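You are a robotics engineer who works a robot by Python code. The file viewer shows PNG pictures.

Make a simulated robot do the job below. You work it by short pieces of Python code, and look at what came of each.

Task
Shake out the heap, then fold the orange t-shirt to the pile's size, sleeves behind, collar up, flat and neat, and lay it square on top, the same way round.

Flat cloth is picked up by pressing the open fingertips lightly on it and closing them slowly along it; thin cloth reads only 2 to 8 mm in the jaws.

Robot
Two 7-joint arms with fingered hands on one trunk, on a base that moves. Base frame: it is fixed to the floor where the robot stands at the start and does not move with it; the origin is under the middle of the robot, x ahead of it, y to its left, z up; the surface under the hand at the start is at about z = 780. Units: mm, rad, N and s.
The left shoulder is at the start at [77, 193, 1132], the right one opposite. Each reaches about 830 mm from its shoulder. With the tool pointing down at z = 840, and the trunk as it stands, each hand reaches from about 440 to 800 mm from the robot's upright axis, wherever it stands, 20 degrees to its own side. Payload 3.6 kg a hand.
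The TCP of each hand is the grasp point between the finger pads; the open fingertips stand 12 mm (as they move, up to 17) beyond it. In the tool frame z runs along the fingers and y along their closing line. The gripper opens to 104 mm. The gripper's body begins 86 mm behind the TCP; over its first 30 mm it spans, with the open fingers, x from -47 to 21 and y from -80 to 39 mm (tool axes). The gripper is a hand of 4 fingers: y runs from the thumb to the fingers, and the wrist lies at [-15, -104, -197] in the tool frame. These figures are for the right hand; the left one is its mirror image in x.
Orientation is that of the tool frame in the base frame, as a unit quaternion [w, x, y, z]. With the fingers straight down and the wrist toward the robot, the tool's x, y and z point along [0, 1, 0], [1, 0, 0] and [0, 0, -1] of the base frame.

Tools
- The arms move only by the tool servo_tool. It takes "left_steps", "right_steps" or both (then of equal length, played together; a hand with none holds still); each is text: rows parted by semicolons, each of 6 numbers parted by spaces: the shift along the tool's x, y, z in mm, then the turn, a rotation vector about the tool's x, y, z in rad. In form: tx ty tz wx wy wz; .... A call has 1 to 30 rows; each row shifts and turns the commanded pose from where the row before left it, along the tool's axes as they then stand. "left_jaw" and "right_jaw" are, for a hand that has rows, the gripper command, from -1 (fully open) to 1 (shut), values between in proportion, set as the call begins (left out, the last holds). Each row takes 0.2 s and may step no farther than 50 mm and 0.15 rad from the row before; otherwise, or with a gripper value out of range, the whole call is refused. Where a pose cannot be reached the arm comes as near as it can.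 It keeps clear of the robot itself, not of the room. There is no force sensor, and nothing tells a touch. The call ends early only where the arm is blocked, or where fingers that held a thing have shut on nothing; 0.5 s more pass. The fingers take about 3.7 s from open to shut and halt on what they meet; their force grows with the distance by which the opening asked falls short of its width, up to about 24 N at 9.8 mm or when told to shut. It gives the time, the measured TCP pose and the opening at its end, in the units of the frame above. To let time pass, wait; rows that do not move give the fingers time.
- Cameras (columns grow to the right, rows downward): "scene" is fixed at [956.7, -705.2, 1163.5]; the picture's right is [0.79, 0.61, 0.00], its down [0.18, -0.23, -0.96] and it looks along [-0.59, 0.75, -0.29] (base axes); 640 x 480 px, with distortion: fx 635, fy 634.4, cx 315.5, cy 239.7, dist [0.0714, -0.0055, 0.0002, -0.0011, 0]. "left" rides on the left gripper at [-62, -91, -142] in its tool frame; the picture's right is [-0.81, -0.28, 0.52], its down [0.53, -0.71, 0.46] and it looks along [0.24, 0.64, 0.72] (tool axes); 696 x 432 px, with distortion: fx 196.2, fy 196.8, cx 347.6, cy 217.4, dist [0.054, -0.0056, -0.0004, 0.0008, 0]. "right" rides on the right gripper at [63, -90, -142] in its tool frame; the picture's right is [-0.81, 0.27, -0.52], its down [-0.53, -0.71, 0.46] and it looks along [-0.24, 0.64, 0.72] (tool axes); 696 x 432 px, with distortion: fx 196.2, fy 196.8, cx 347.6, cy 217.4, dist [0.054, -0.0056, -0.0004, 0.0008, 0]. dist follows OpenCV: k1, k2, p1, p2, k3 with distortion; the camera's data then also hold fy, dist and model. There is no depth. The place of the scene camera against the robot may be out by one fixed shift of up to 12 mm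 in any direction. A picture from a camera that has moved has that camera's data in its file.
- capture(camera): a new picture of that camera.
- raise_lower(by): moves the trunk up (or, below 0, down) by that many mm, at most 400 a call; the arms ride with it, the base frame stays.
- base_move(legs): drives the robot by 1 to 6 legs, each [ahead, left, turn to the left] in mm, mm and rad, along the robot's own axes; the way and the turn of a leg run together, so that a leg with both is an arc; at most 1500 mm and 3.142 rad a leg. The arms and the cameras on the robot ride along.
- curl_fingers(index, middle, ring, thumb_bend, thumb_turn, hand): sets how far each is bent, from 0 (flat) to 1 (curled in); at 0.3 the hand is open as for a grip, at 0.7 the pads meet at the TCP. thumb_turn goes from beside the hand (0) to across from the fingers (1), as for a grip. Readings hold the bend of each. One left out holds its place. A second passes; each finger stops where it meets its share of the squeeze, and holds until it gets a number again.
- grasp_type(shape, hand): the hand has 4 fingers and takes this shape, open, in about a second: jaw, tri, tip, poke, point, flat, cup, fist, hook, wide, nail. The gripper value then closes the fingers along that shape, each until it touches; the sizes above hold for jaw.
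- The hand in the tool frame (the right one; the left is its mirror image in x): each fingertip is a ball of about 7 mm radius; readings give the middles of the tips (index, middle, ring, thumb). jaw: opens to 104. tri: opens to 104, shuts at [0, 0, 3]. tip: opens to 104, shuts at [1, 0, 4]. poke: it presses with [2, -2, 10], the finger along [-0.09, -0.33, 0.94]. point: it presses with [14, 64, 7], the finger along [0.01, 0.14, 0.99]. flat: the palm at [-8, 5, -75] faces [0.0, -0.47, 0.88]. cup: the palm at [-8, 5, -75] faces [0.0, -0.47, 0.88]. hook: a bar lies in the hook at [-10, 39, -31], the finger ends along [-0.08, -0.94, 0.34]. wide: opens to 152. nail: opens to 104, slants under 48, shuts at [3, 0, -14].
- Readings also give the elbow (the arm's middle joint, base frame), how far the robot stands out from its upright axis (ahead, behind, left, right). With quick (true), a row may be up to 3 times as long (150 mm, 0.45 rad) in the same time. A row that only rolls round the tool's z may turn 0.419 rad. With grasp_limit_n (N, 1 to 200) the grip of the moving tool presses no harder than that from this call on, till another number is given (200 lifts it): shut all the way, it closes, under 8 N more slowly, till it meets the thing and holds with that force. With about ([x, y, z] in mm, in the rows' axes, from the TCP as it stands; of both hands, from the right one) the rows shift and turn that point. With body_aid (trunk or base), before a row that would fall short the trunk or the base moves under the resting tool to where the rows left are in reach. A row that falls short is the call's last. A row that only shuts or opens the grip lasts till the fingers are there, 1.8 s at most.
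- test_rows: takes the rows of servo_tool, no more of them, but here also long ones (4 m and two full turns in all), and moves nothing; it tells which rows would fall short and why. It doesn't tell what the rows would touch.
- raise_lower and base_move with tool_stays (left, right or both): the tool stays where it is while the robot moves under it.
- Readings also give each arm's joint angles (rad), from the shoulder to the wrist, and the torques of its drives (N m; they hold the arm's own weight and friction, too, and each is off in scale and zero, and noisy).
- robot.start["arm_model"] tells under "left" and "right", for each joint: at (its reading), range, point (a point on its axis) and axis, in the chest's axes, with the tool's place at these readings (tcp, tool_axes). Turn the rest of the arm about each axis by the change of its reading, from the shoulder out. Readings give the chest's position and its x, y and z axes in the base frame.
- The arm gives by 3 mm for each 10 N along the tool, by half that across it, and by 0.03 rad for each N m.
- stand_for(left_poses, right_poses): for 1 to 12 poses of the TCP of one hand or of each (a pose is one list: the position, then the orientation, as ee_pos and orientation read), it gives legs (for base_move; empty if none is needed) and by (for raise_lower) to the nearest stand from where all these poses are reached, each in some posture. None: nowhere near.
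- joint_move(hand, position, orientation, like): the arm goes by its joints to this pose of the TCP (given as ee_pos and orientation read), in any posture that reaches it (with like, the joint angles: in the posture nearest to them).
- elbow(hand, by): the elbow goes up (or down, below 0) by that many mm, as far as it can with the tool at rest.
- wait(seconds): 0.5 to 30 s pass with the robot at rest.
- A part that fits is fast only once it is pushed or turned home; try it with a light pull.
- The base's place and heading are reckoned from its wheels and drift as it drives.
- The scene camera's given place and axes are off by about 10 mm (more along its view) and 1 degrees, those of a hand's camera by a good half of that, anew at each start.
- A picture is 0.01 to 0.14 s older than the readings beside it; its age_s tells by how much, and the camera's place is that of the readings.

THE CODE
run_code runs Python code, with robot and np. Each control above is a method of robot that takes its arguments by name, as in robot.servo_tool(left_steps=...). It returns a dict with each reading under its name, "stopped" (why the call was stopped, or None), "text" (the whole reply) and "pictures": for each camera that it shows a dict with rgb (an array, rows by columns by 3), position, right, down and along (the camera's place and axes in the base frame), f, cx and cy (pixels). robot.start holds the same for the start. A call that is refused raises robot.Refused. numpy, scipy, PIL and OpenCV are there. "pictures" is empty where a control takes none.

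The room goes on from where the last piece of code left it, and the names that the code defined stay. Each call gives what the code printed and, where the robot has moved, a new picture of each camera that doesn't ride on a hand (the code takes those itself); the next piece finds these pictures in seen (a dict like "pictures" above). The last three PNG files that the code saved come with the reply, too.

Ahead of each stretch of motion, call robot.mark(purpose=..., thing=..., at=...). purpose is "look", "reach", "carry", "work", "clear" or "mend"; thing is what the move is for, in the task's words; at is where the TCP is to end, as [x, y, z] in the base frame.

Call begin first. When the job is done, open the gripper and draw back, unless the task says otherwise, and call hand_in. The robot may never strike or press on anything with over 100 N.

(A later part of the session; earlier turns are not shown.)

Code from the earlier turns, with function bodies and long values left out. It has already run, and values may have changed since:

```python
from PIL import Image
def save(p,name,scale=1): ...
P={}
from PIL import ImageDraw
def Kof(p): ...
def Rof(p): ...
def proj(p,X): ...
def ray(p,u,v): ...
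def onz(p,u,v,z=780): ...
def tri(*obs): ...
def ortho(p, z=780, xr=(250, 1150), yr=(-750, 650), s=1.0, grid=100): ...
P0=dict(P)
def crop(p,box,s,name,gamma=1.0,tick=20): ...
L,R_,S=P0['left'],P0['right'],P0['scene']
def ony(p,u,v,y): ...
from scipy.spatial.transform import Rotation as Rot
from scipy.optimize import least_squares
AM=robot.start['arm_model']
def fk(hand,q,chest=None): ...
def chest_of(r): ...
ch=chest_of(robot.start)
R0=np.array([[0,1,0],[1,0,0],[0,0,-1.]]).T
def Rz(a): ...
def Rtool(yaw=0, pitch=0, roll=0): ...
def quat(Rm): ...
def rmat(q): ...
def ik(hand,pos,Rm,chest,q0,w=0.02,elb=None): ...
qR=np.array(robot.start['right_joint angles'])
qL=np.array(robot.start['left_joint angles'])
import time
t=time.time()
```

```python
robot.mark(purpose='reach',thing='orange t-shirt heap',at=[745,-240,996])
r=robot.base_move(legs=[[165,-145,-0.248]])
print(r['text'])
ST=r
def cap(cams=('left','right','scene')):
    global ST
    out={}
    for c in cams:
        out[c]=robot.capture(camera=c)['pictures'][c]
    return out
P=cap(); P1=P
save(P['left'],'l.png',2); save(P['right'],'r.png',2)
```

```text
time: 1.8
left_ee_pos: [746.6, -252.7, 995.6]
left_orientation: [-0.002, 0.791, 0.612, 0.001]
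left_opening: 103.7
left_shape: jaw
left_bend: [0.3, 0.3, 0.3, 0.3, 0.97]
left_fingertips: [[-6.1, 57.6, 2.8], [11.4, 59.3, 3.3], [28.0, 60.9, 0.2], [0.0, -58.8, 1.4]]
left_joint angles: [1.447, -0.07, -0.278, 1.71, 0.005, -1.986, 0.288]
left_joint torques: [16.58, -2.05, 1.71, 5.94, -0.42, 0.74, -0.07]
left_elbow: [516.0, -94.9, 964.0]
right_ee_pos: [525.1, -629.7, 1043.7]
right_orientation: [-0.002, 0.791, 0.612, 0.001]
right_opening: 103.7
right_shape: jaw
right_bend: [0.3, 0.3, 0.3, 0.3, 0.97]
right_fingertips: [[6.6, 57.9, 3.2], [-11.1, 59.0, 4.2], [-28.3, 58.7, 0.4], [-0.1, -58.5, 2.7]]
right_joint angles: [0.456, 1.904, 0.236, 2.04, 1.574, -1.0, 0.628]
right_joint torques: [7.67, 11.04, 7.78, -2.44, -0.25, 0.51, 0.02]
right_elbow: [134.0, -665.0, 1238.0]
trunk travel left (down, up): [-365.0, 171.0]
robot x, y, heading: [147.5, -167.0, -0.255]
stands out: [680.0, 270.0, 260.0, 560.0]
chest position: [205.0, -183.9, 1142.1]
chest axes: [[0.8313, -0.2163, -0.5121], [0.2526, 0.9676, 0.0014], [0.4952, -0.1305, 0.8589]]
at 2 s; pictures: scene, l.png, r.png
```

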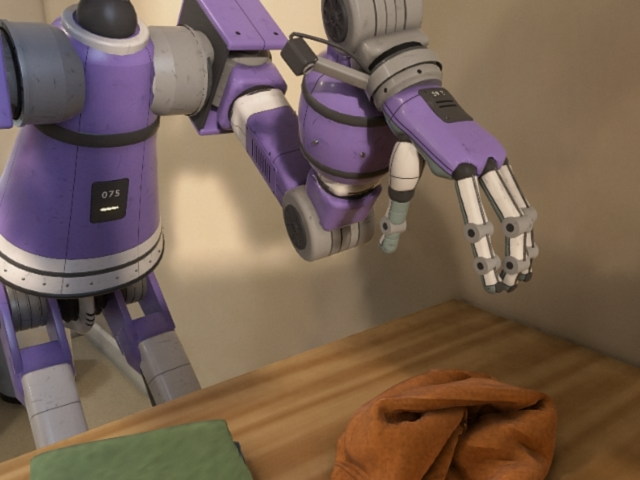

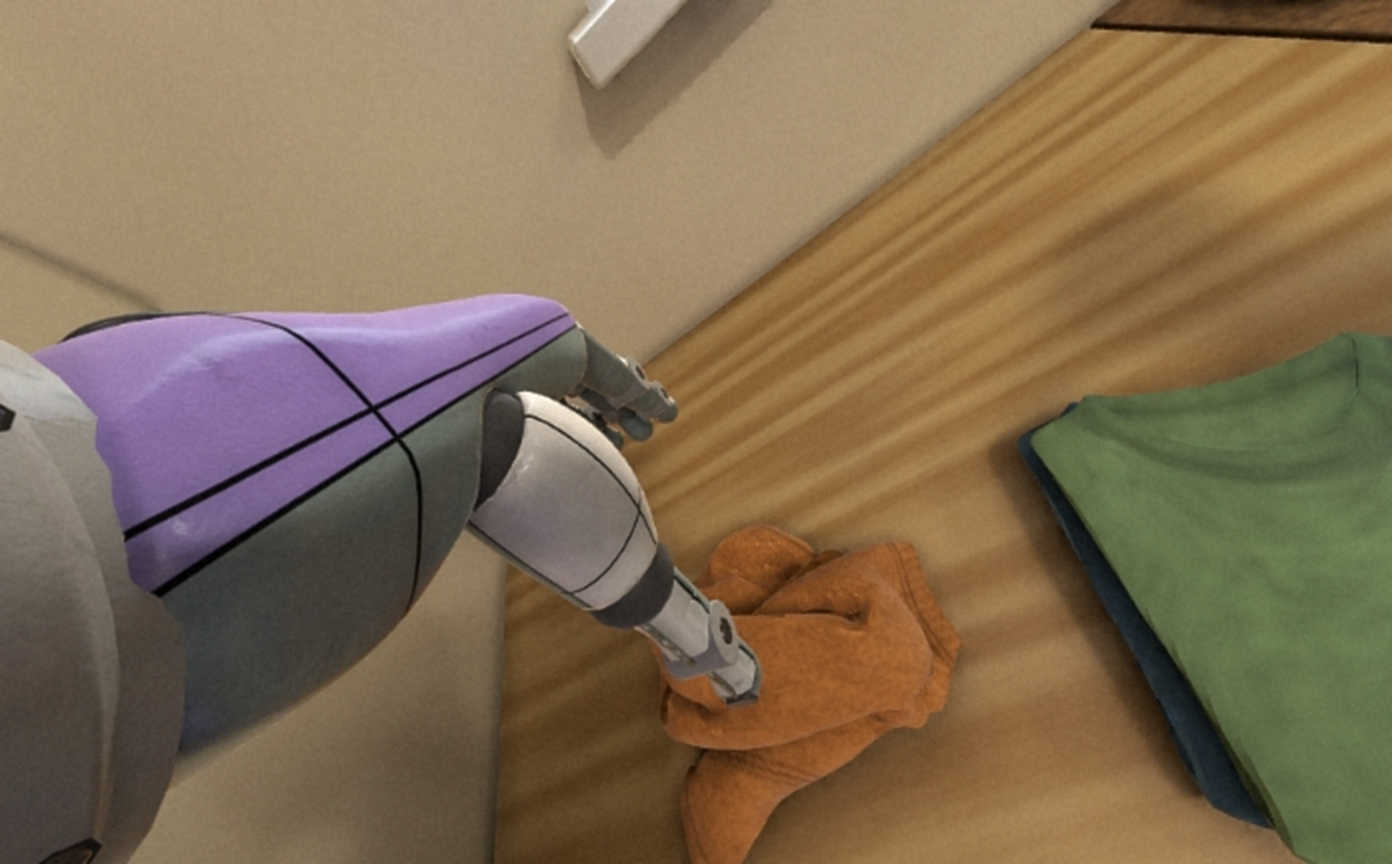

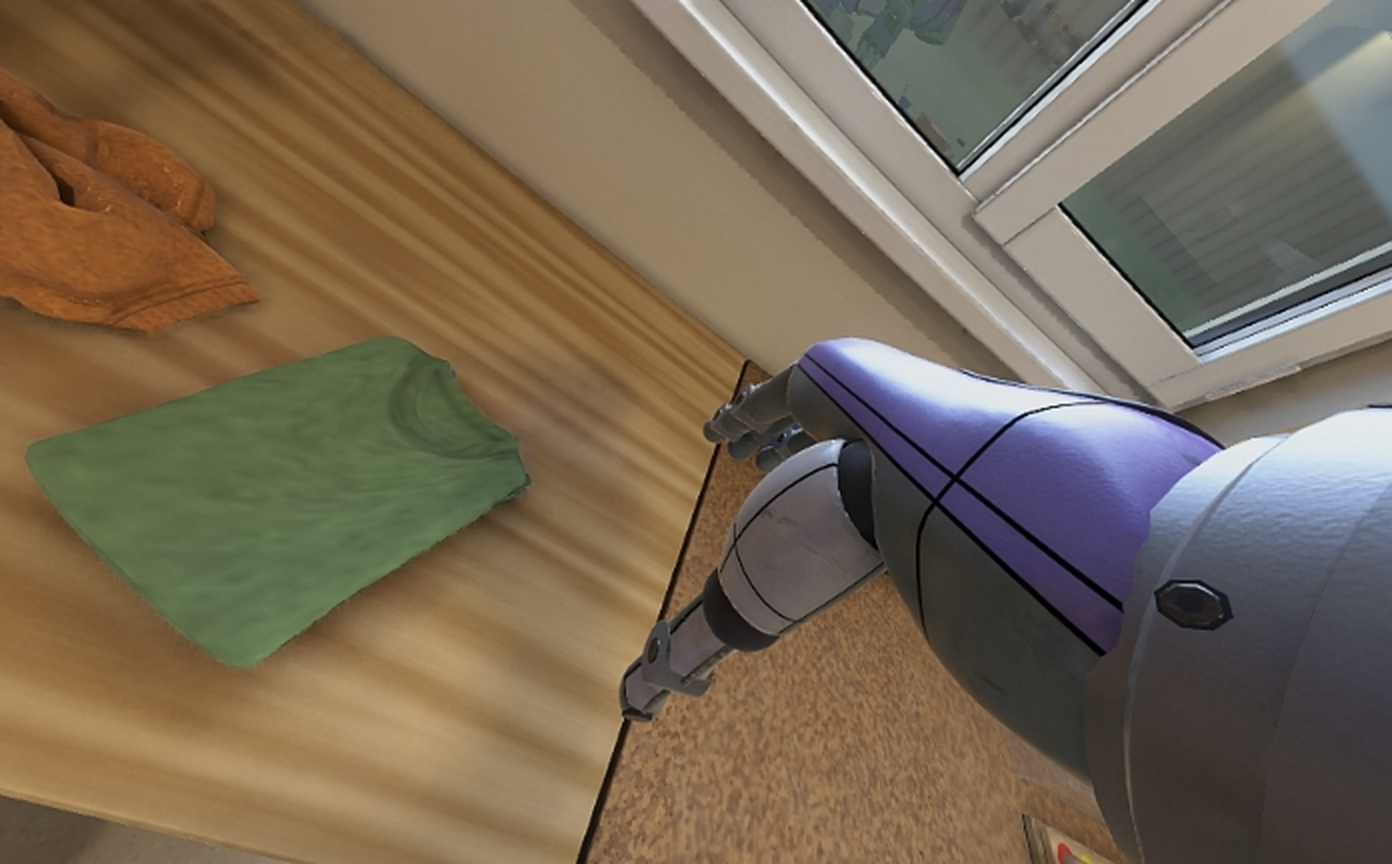

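```python
TH=np.radians(-14.2); TO=np.array([556,170,0.]); RT=Rz(TH)
def B(t): return TO+np.asarray(t,float)@RT.T      # table -> base
def T(b): return (np.asarray(b,float)-TO)@RT       # base -> table
def toT(p):
    q=dict(p); q['position']=T(p['position'])
    for k in ['right','down','along']: q[k]=np.array(p[k])@RT
    return q
def capT(cams=('left','right','scene')): return {c:toT(robot.capture(camera=c)['pictures'][c]) for c in cams}
Q0={c:toT(P0[c]) for c in P0}; Q1={c:toT(P1[c]) for c in P1}
def oT(p,z=780,xr=(-50,600),yr=(-850,50),s=1.5,gamma=0.8,grid=50):
    q=dict(p); q['rgb']=((p['rgb']/255.)**gamma*255).astype(np.uint8)
    return ortho(q,z,xr,yr,s,grid)
oT(Q1['left'],805).save('a.png'); oT(Q1['right'],805).save('b.png')
crop(Q1['left'],(320,250,500,432),6,'c.png',0.8)
```

```text
at 2 s; pictures: a.png, b.png, c.png
```

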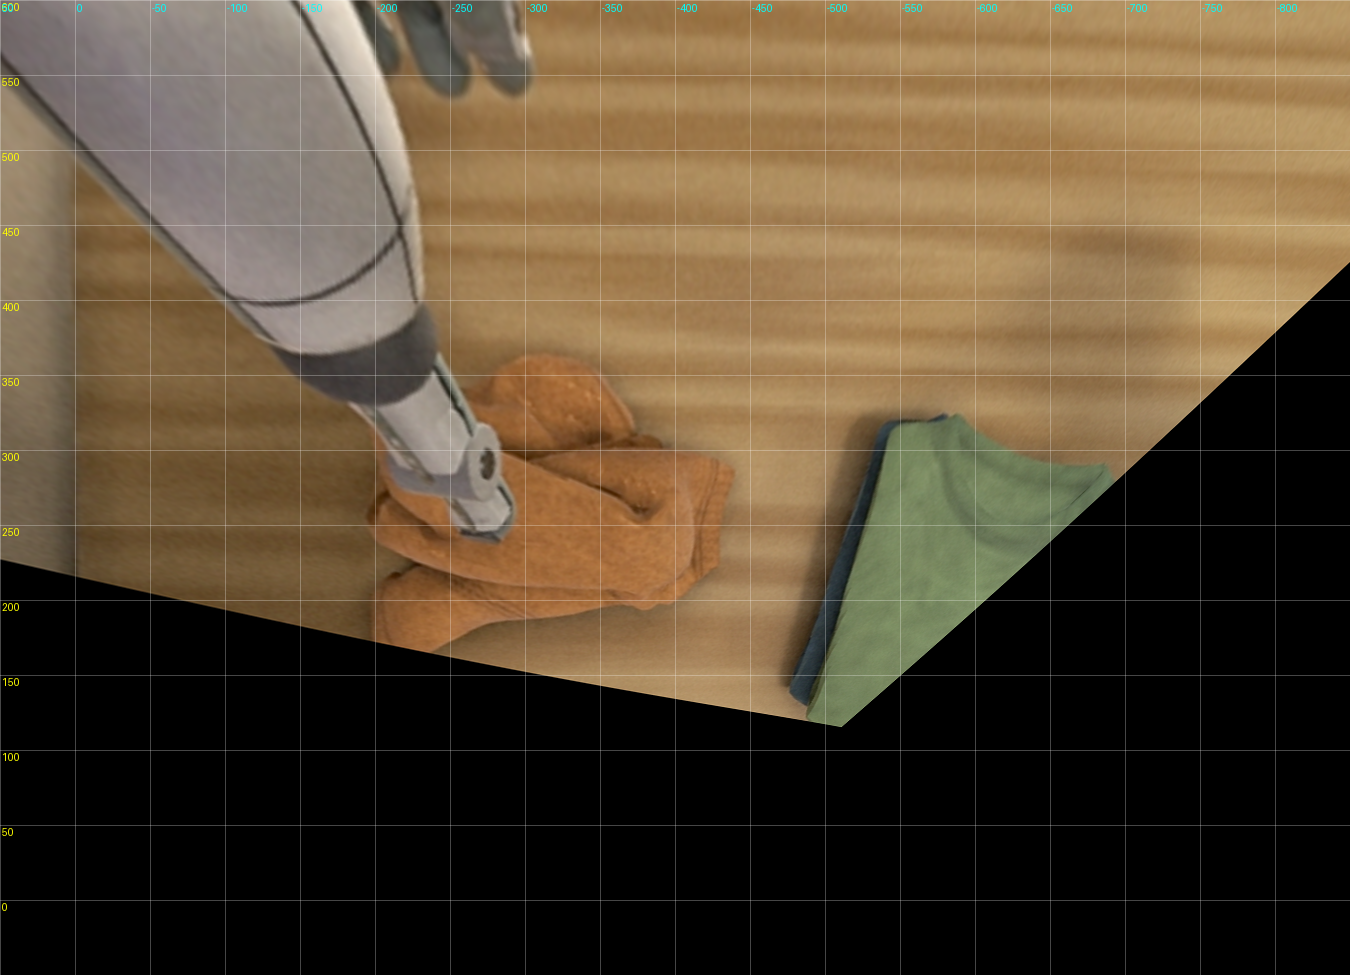

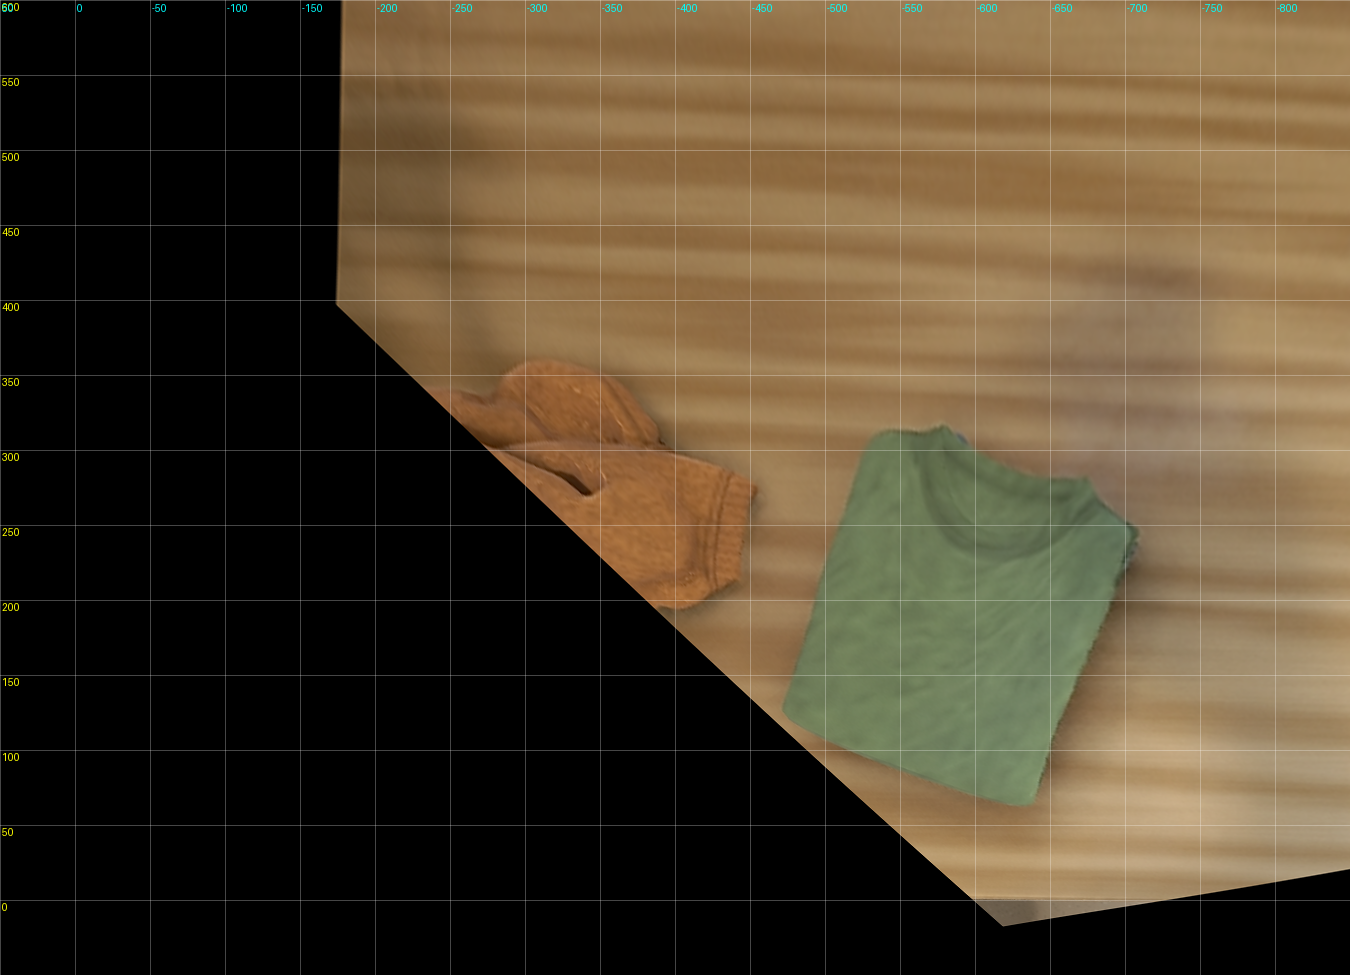

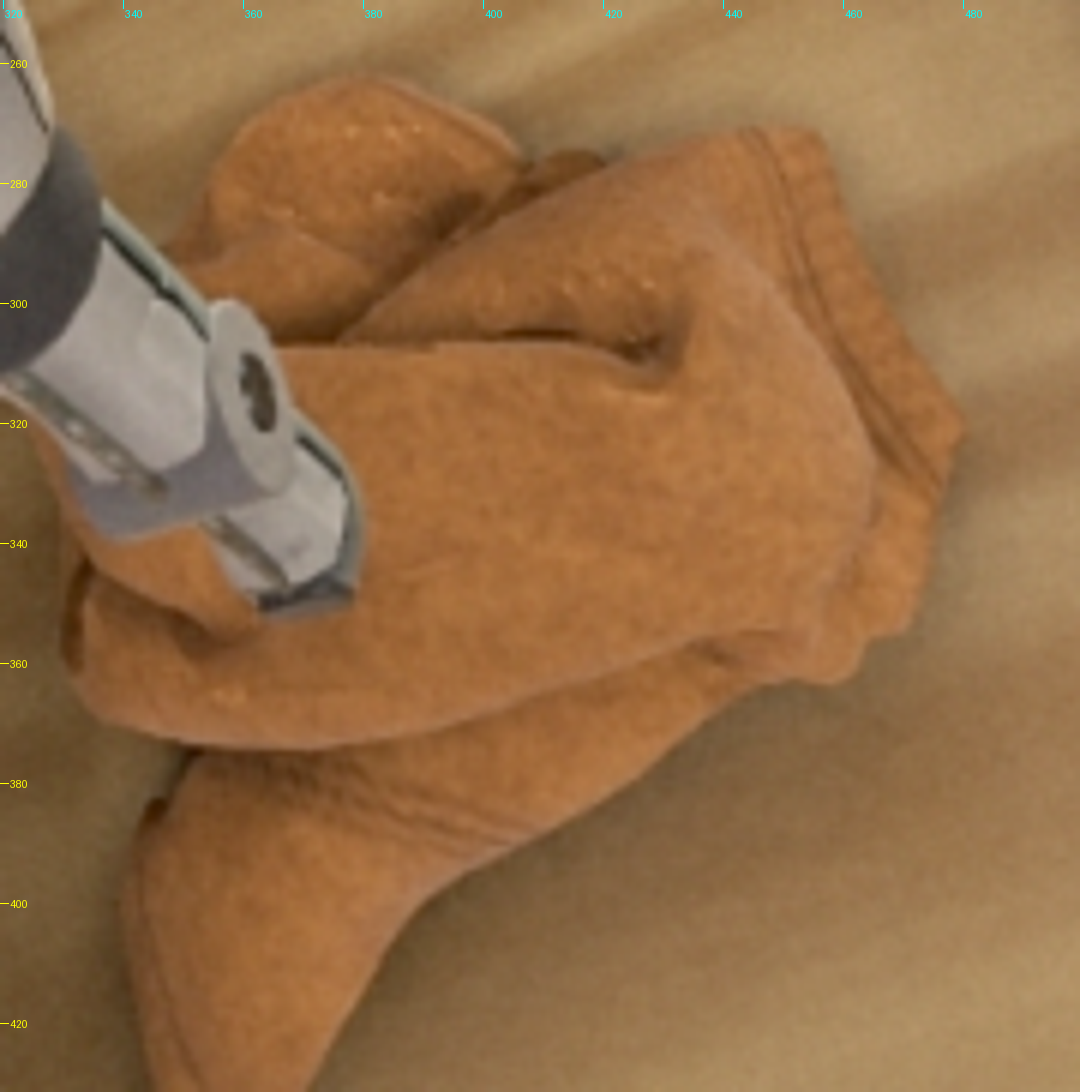

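```python
print(tri((Q0['left'],540,176),(Q0['right'],245,181),(Q1['left'],404,391)))
print('pile collar L',tri((Q1['left'],544,198),(Q1['right'],223,180)),'R',tri((Q1['left'],672,166),(Q1['right'],259,218)))
print('hem corner',tri((Q1['left'],455,271),(Q1['right'],129,150)))
from scipy.spatial.transform import Slerp
from scipy.interpolate import PchipInterpolator
CMD={}
def pose(h,r=None):
    r=r or ST
    return T(r[h+'_ee_pos']), RT.T@rmat(r[h+'_orientation'])
def sync(h=None):
    for k in ([h] if h else ['left','right']): CMD[k]=pose(k)
sync()
def dense(h,wps,n=400,smooth=True):
    # wps: list of (pos,R or None); returns sampler over key index
    ps=[CMD[h][0]];Rs=[CMD[h][1]]
    for w in wps:
        ps.append(np.array(w[0],float) if w[0] is not None else ps[-1]); Rs.append(w[1] if (len(w)>1 and w[1] is not None) else Rs[-1])
    return np.array(ps),Rs
def plan(paths,step=40,rstep=0.12,smooth=True,nmin=1):
    D={h:dense(h,w) for h,w in paths.items()}
    m=len(next(iter(D.values()))[0])
    seg=np.zeros(m-1)
    for h,(ps,Rs) in D.items():
        assert len(ps)==m
        for i in range(m-1):
            seg[i]=max(seg[i],np.linalg.norm(ps[i+1]-ps[i])/step,np.linalg.norm(Rot.from_matrix(Rs[i].T@Rs[i+1]).as_rotvec())/rstep,1e-3)
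    k=np.concatenate([[0],np.cumsum(seg)])
    if smooth:
        n=max(nmin,int(np.ceil(k[-1]))); ts=np.linspace(0,k[-1],n+1)
    else:
        ts=np.concatenate([[0]]+[np.linspace(k[i],k[i+1],max(nmin,int(np.ceil(seg[i])))+1)[1:] for i in range(m-1)])
    out={}
    for h,(ps,Rs) in D.items():
        pp=PchipInterpolator(k,ps)(ts) if smooth and m>2 else np.stack([np.interp(ts,k,ps[:,j]) for j in range(3)],1)
        rr=Slerp(k,Rot.from_matrix(np.array(Rs)))(np.clip(ts,0,k[-1])).as_matrix()
        out[h]=(pp,rr)
    return out
def rows_of(pp,rr):
    return [np.concatenate([rr[i].T@(pp[i+1]-pp[i]),Rot.from_matrix(rr[i].T@rr[i+1]).as_rotvec()]) for i in range(len(pp)-1)]
def txt(rows): return '; '.join(' '.join(f'{v:.3f}' if j<3 else f'{v:.5f}' for j,v in enumerate(r)) for r in rows)
def brief(r,hs=('left','right')):
    for h in hs:
        p,Rm=pose(h,r); e=p-CMD[h][0]; er=np.linalg.norm(Rot.from_matrix(Rm.T@CMD[h][1]).as_rotvec())
        print(h,'T',p.round(1),'err',e.round(1),round(er,3),'open',r[h+'_opening'],'elbow',T(r[h+'_elbow']).round(),'q',np.round(r[h+'_joint angles'],2))
    print('t',r['time'],'stopped',r['stopped'],'trunk',r['trunk travel left (down, up)'])
def jaw_of(mm): return float(np.clip(1-mm/52.,-1,1))
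def test(left=None,right=None,step=45,rstep=0.14,smooth=True):
    pl=plan({h:w for h,w in (('left',left),('right',right)) if w},step,rstep,smooth)
    r=robot.test_rows(**{h+'_steps':txt(rows_of(*pl[h])[:30]) for h in pl}); print(r['text']); return r
def run(pl,lj=None,rj=None,hold=0,verbose=True,**kw):
    global ST
    rows={h:rows_of(*pl[h])+[np.zeros(6)]*hold for h in pl}
    n=len(next(iter(rows.values())))
    for i in range(0,n,30):
        a={h+'_steps':txt(rows[h][i:i+30]) for h in pl}
        if lj is not None: a['left_jaw']=jaw_of(lj)
        if rj is not None: a['right_jaw']=jaw_of(rj)
        ST=robot.servo_tool(**a,**kw)
        for h in pl:
            j=min(i+30,len(pl[h][0])-1); CMD[h]=(pl[h][0][j].copy(),pl[h][1][j].copy())
        if ST['stopped'] or 'short' in ST['text']:
            print('!!',ST['text']); brief(ST); raise RuntimeError('stopped')
    if verbose: brief(ST,list(pl))
    return ST
def go(left=None,right=None,lj=None,rj=None,step=40,rstep=0.12,smooth=True,hold=0,nmin=1,verbose=True,**kw):
    pl=plan({h:w for h,w in (('left',left),('right',right)) if w},step,rstep,smooth,nmin)
    return run(pl,lj,rj,hold,verbose,**kw)
def mark(purpose,thing,at): robot.mark(purpose=purpose,thing=thing,at=[round(float(v),1) for v in B(at)])
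print(CMD)
test(left=[([185,-270,900],Rtool(0))])
mark('reach','orange t-shirt, sleeve seam',[185,-280,800])
go(left=[([180,-260,905],Rtool(0))],lj=60)
Q=Q2=capT()
save(Q['left'],'l.png',2); oT(Q['left'],800,(50,450),(-550,-50),2.5).save('a.png')
```

```text
(array([ 187.1, -305.4,  809.1]), [4.6, 7.2, 5.0])
pile collar L (array([ 315. , -582.3,  814.4]), [3.9, 3.9]) R (array([ 282.9, -676.3,  814.2]), [5.1, 5.1])
hem corner (array([ 290.6, -439.1,  782.8]), [3.0, 3.0])
{'left': (array([ 288.4677157 , -363.02896165,  995.6       ]), array([[ 0.00596343,  0.99998038, -0.00191551],
       [ 0.9999741 , -0.00595565,  0.00404056],
       [ 0.00402907, -0.00193955, -0.99999   ]])), 'right': (array([ 166.21645518, -782.84544453, 1043.7       ]), array([[ 0.00596343,  0.99998038, -0.00191551],
       [ 0.9999741 , -0.00595565,  0.00404056],
       [ 0.00402907, -0.00193955, -0.99999   ]]))}
every row is in reach
left fingertips at the last pose, as now bent (base frame): [[723.0, -156.0, 898.0], [728.0, -139.0, 897.0], [733.0, -123.0, 901.0], [611.0, -121.0, 898.0]]
left T [ 178.6 -258.8  906. ] err [-1.4  1.2  1. ] 0.006 open 60.2 elbow [ -78. -121.  888.] q [ 1.01  0.4  -0.27  2.26  0.35 -1.94  0.49]
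t 3.3 stopped None trunk [-365.0, 171.0]
at 3 s; pictures: scene, l.png, a.png
```

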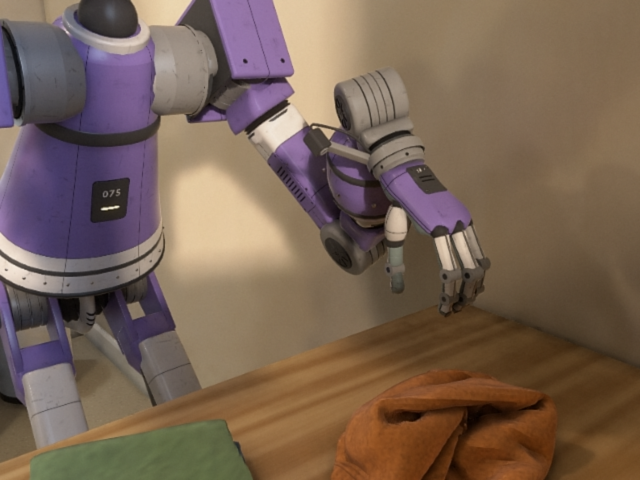

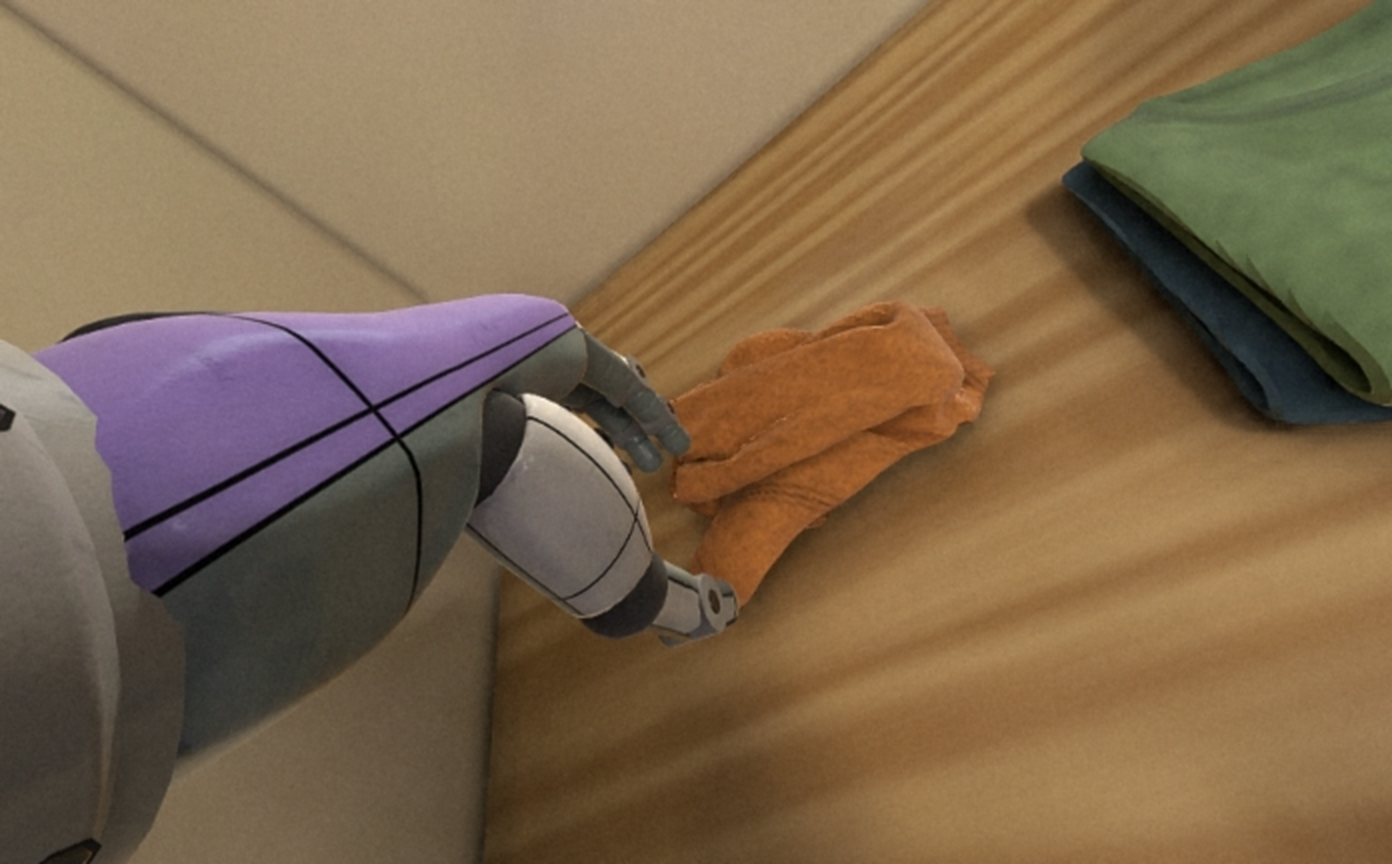

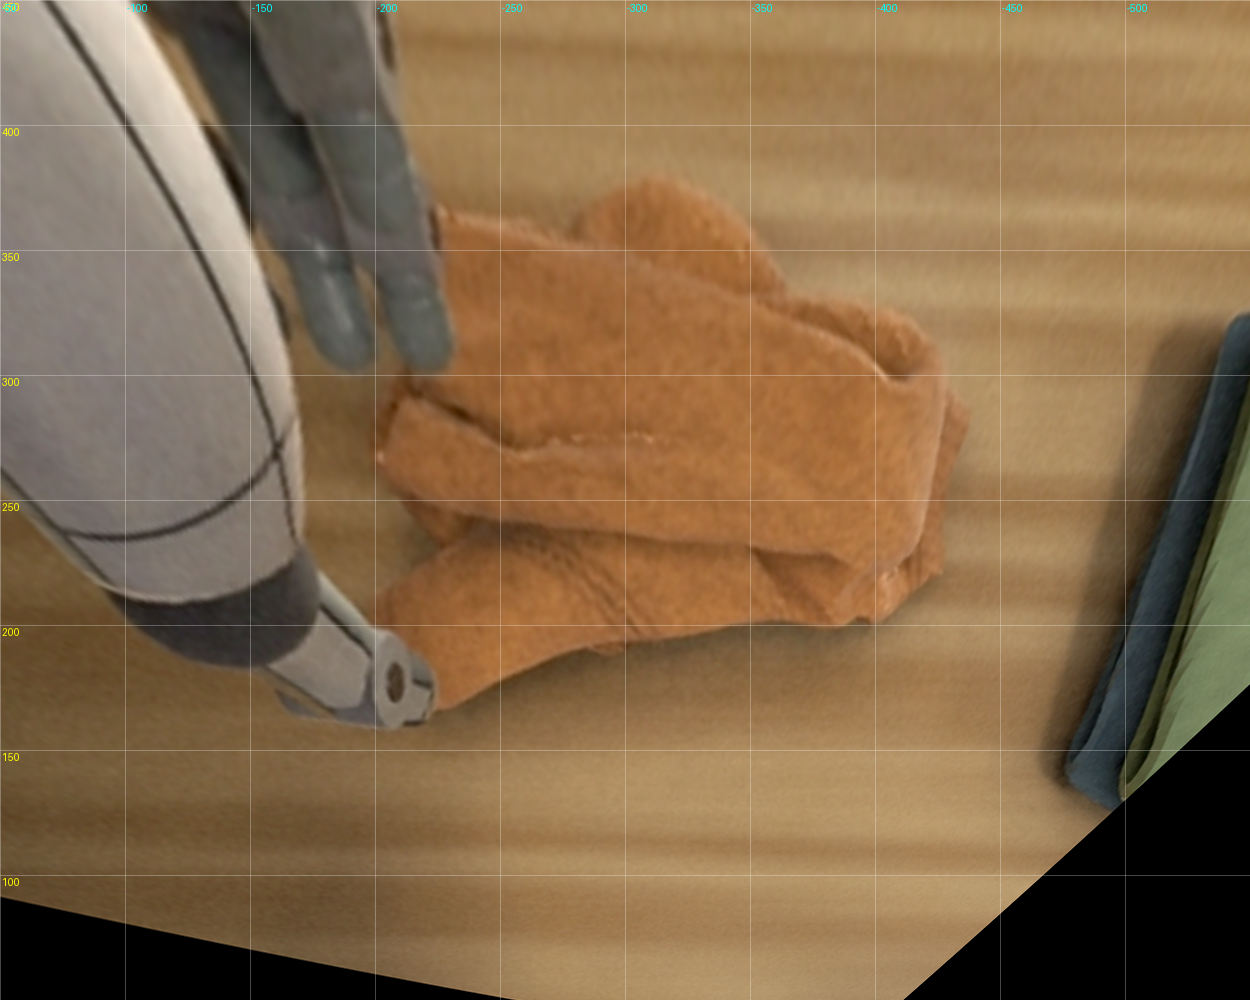

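```python
print(ST['left_fingertips'],ST['left_joint torques'])
Rg=Rtool(0,8)
go(left=[([176,-272,850],Rg),([181,-276,800],Rg)],lj=46,step=25)
print(ST['left_fingertips'],ST['left_joint torques'])
Q=capT()
crop(Q['left'],(280,150,500,380),5,'l.png',0.8)
```

```text
[[-6.5, 37.0, 3.4], [10.4, 36.5, 4.3], [27.3, 38.7, 0.3], [0.1, -37.3, 2.8]] [11.74, 1.26, 2.86, 5.26, -0.59, 0.65, -0.04]
left T [ 179.7 -275.   800.7] err [-1.3  1.   0.7] 0.003 open 45.1 elbow [-168. -117.  851.] q [ 0.68  0.42 -0.36  2.2   0.09 -1.46  0.54]
t 4.7 stopped None trunk [-365.0, 171.0]
[[-6.5, 28.6, 4.5], [10.9, 30.7, 3.7], [27.3, 31.1, 0.8], [0.4, -31.2, 3.3]] [8.3, 1.48, 2.72, 6.45, -0.63, 0.78, -0.06]
at 5 s; pictures: scene, l.png
```

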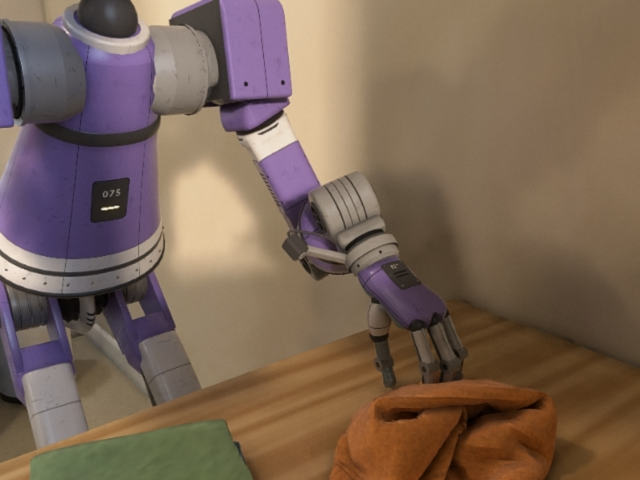

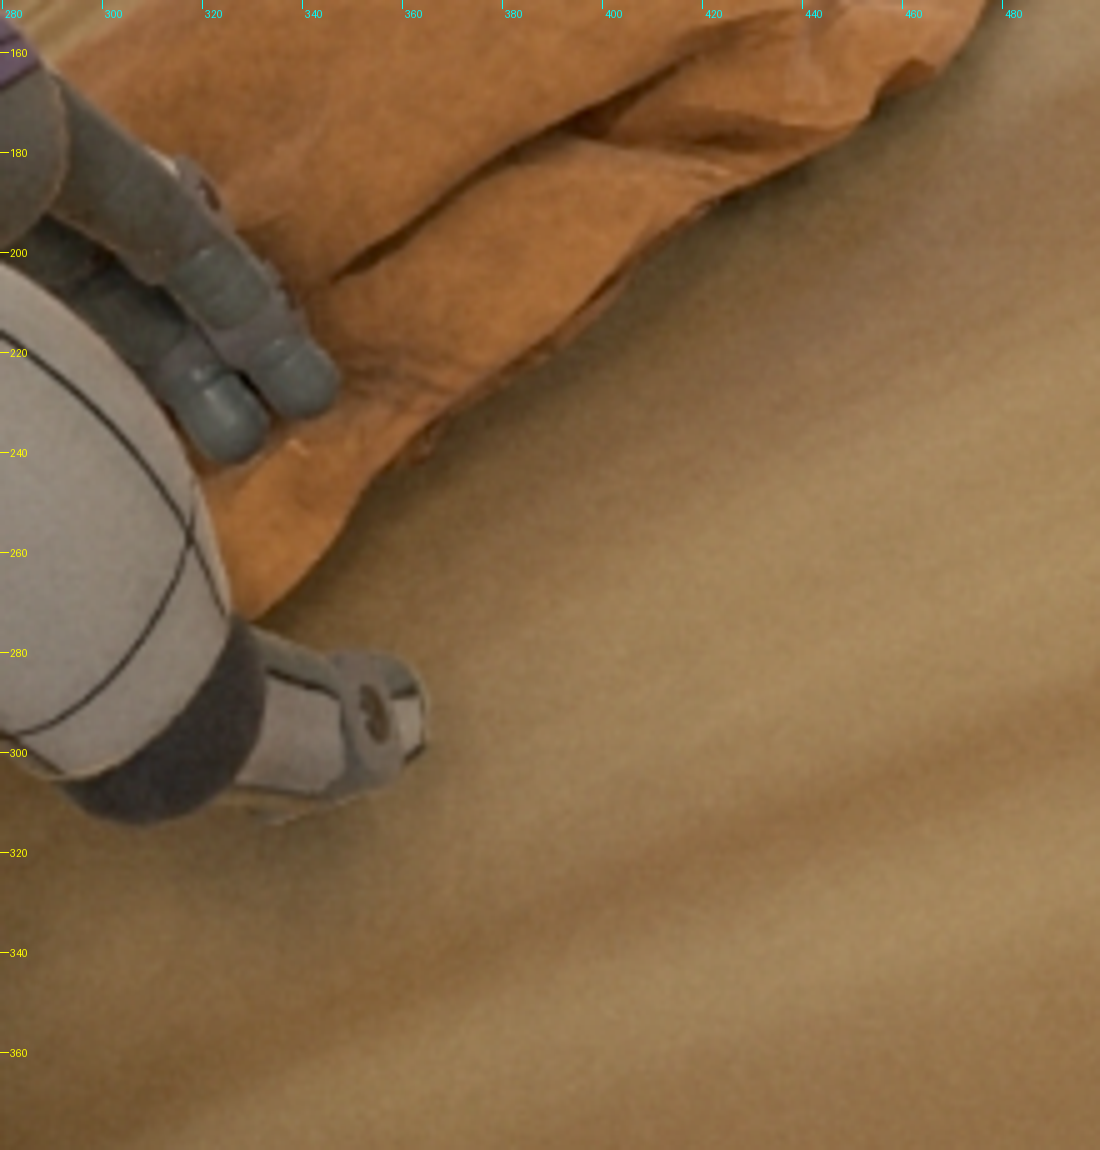

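```python
go(left=[([184,-276,793],Rg)],step=25)
print(ST['left_fingertips'],ST['left_joint torques'])
go(left=[([186,-276,793],Rg)],lj=0,nmin=9)
print(ST['left_fingertips'],ST['left_joint torques'])
Q=capT()
crop(Q['left'],(280,150,500,380),5,'l.png',0.8)
```

```text
left T [ 182.5 -274.9  796.6] err [-1.5  1.1  3.6] 0.006 open 45.8 elbow [-167. -118.  850.] q [ 0.68  0.42 -0.36  2.18  0.09 -1.44  0.54]
t 5.4 stopped None trunk [-365.0, 171.0]
[[-5.2, 30.1, 4.0], [10.9, 30.7, 3.7], [27.3, 31.1, 0.8], [0.9, -31.8, 2.7]] [7.63, 1.93, 2.46, 4.41, -0.39, 0.24, -0.19]
left T [ 184.  -275.1  796.5] err [-2.   0.9  3.5] 0.008 open 0.0 elbow [-166. -118.  850.] q [ 0.68  0.42 -0.37  2.18  0.08 -1.44  0.54]
t 9.4 stopped None trunk [-365.0, 171.0]
[[-6.9, 9.5, 4.4], [10.1, 0.0, 4.3], [27.2, -0.1, 1.2], [-3.1, -2.5, 2.9]] [6.98, 1.42, 1.79, 4.83, -0.13, 0.3, -0.08]
at 9 s; pictures: scene, l.png
```

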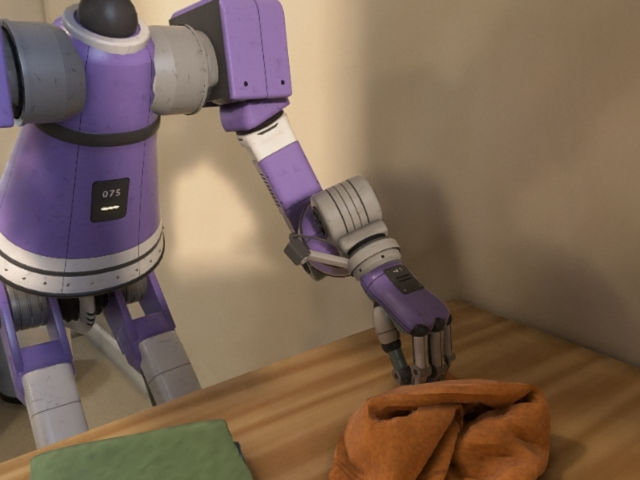

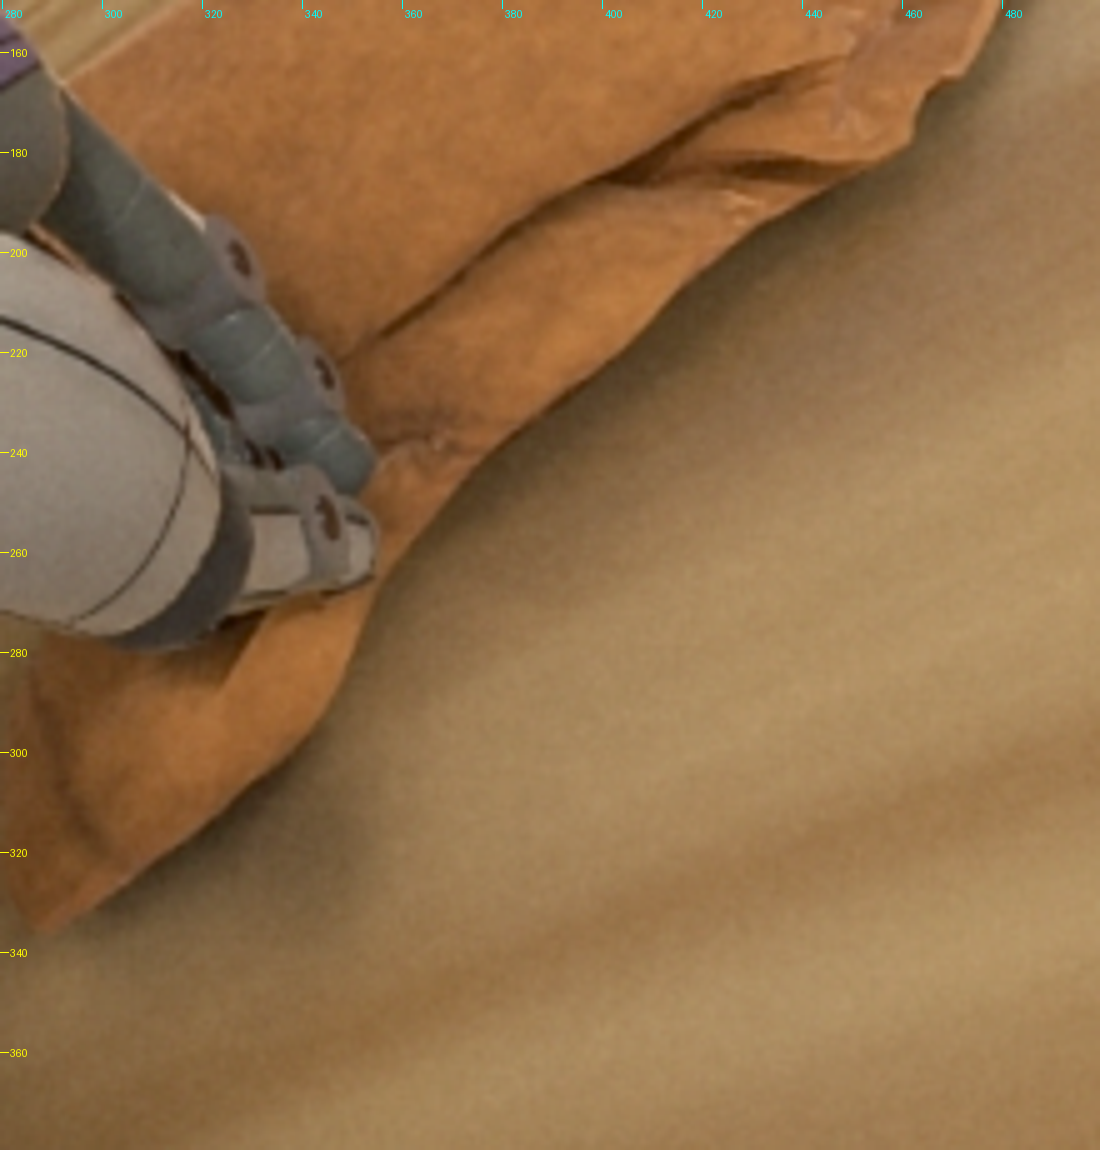

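```python
mark('carry','orange t-shirt, lift to shake out',[200,-280,1250])
go(left=[([180,-276,850],Rg)],step=20)
print(ST['left_fingertips'],ST['left_joint torques'])
Q=capT()
crop(Q['left'],(280,150,500,380),5,'l.png',0.8)
```

```text
left T [ 178.8 -274.7  851.5] err [-1.2  1.3  1.5] 0.004 open 0.0 elbow [-138. -120.  858.] q [ 0.78  0.41 -0.34  2.29  0.15 -1.64  0.52]
t 10.5 stopped None trunk [-365.0, 171.0]
[[-6.9, 9.5, 4.4], [10.1, 0.0, 4.3], [27.2, -0.1, 1.2], [-3.1, -2.5, 2.9]] [9.8, 1.36, 2.93, 6.03, -0.5, 0.67, -0.11]
at 11 s; pictures: scene, l.png
```

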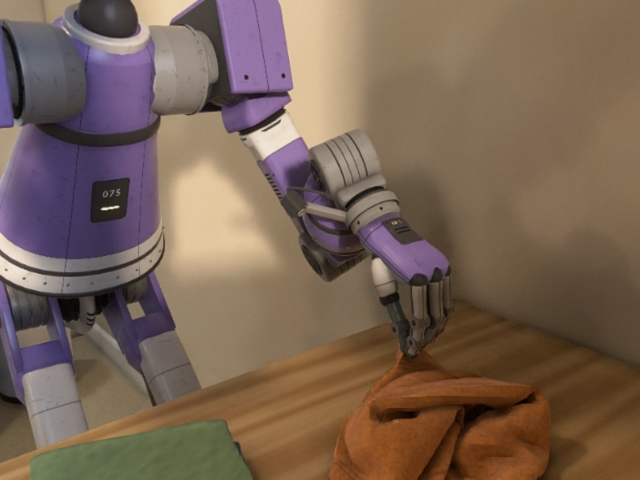

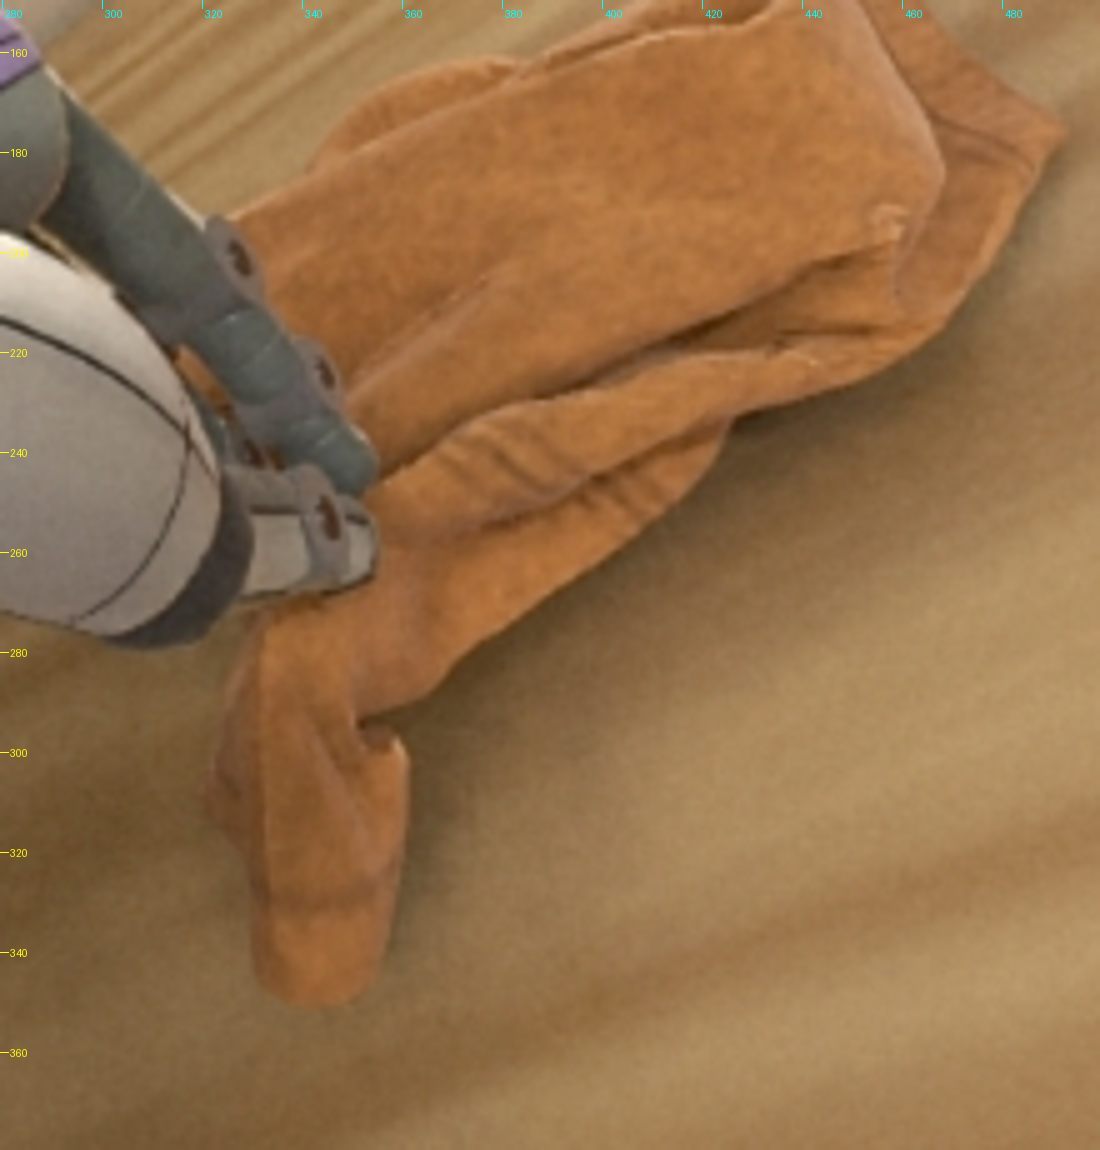

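```python
w=[([220,-290,1000],Rtool(0,28)),([260,-300,1150],Rtool(0,48))]
test(left=w+[([270,-300,1300],Rtool(0,65))])
go(left=w,step=35)
Q=capT()
save(Q['left'],'l.png',2);save(Q['right'],'r.png',2)
```

```text
every row is in reach
left fingertips at the last pose, as now bent (base frame): [[748.0, -193.0, 1308.0], [749.0, -176.0, 1299.0], [750.0, -159.0, 1301.0], [744.0, -187.0, 1297.0]]
left T [ 258.2 -298.6 1151.6] err [-1.8  1.4  1.6] 0.005 open 0.0 elbow [   6. -151.  952.] q [ 1.38  0.31 -0.37  2.33  0.01 -1.63  0.48]
t 13.5 stopped None trunk [-365.0, 171.0]
at 14 s; pictures: scene, l.png, r.png
```

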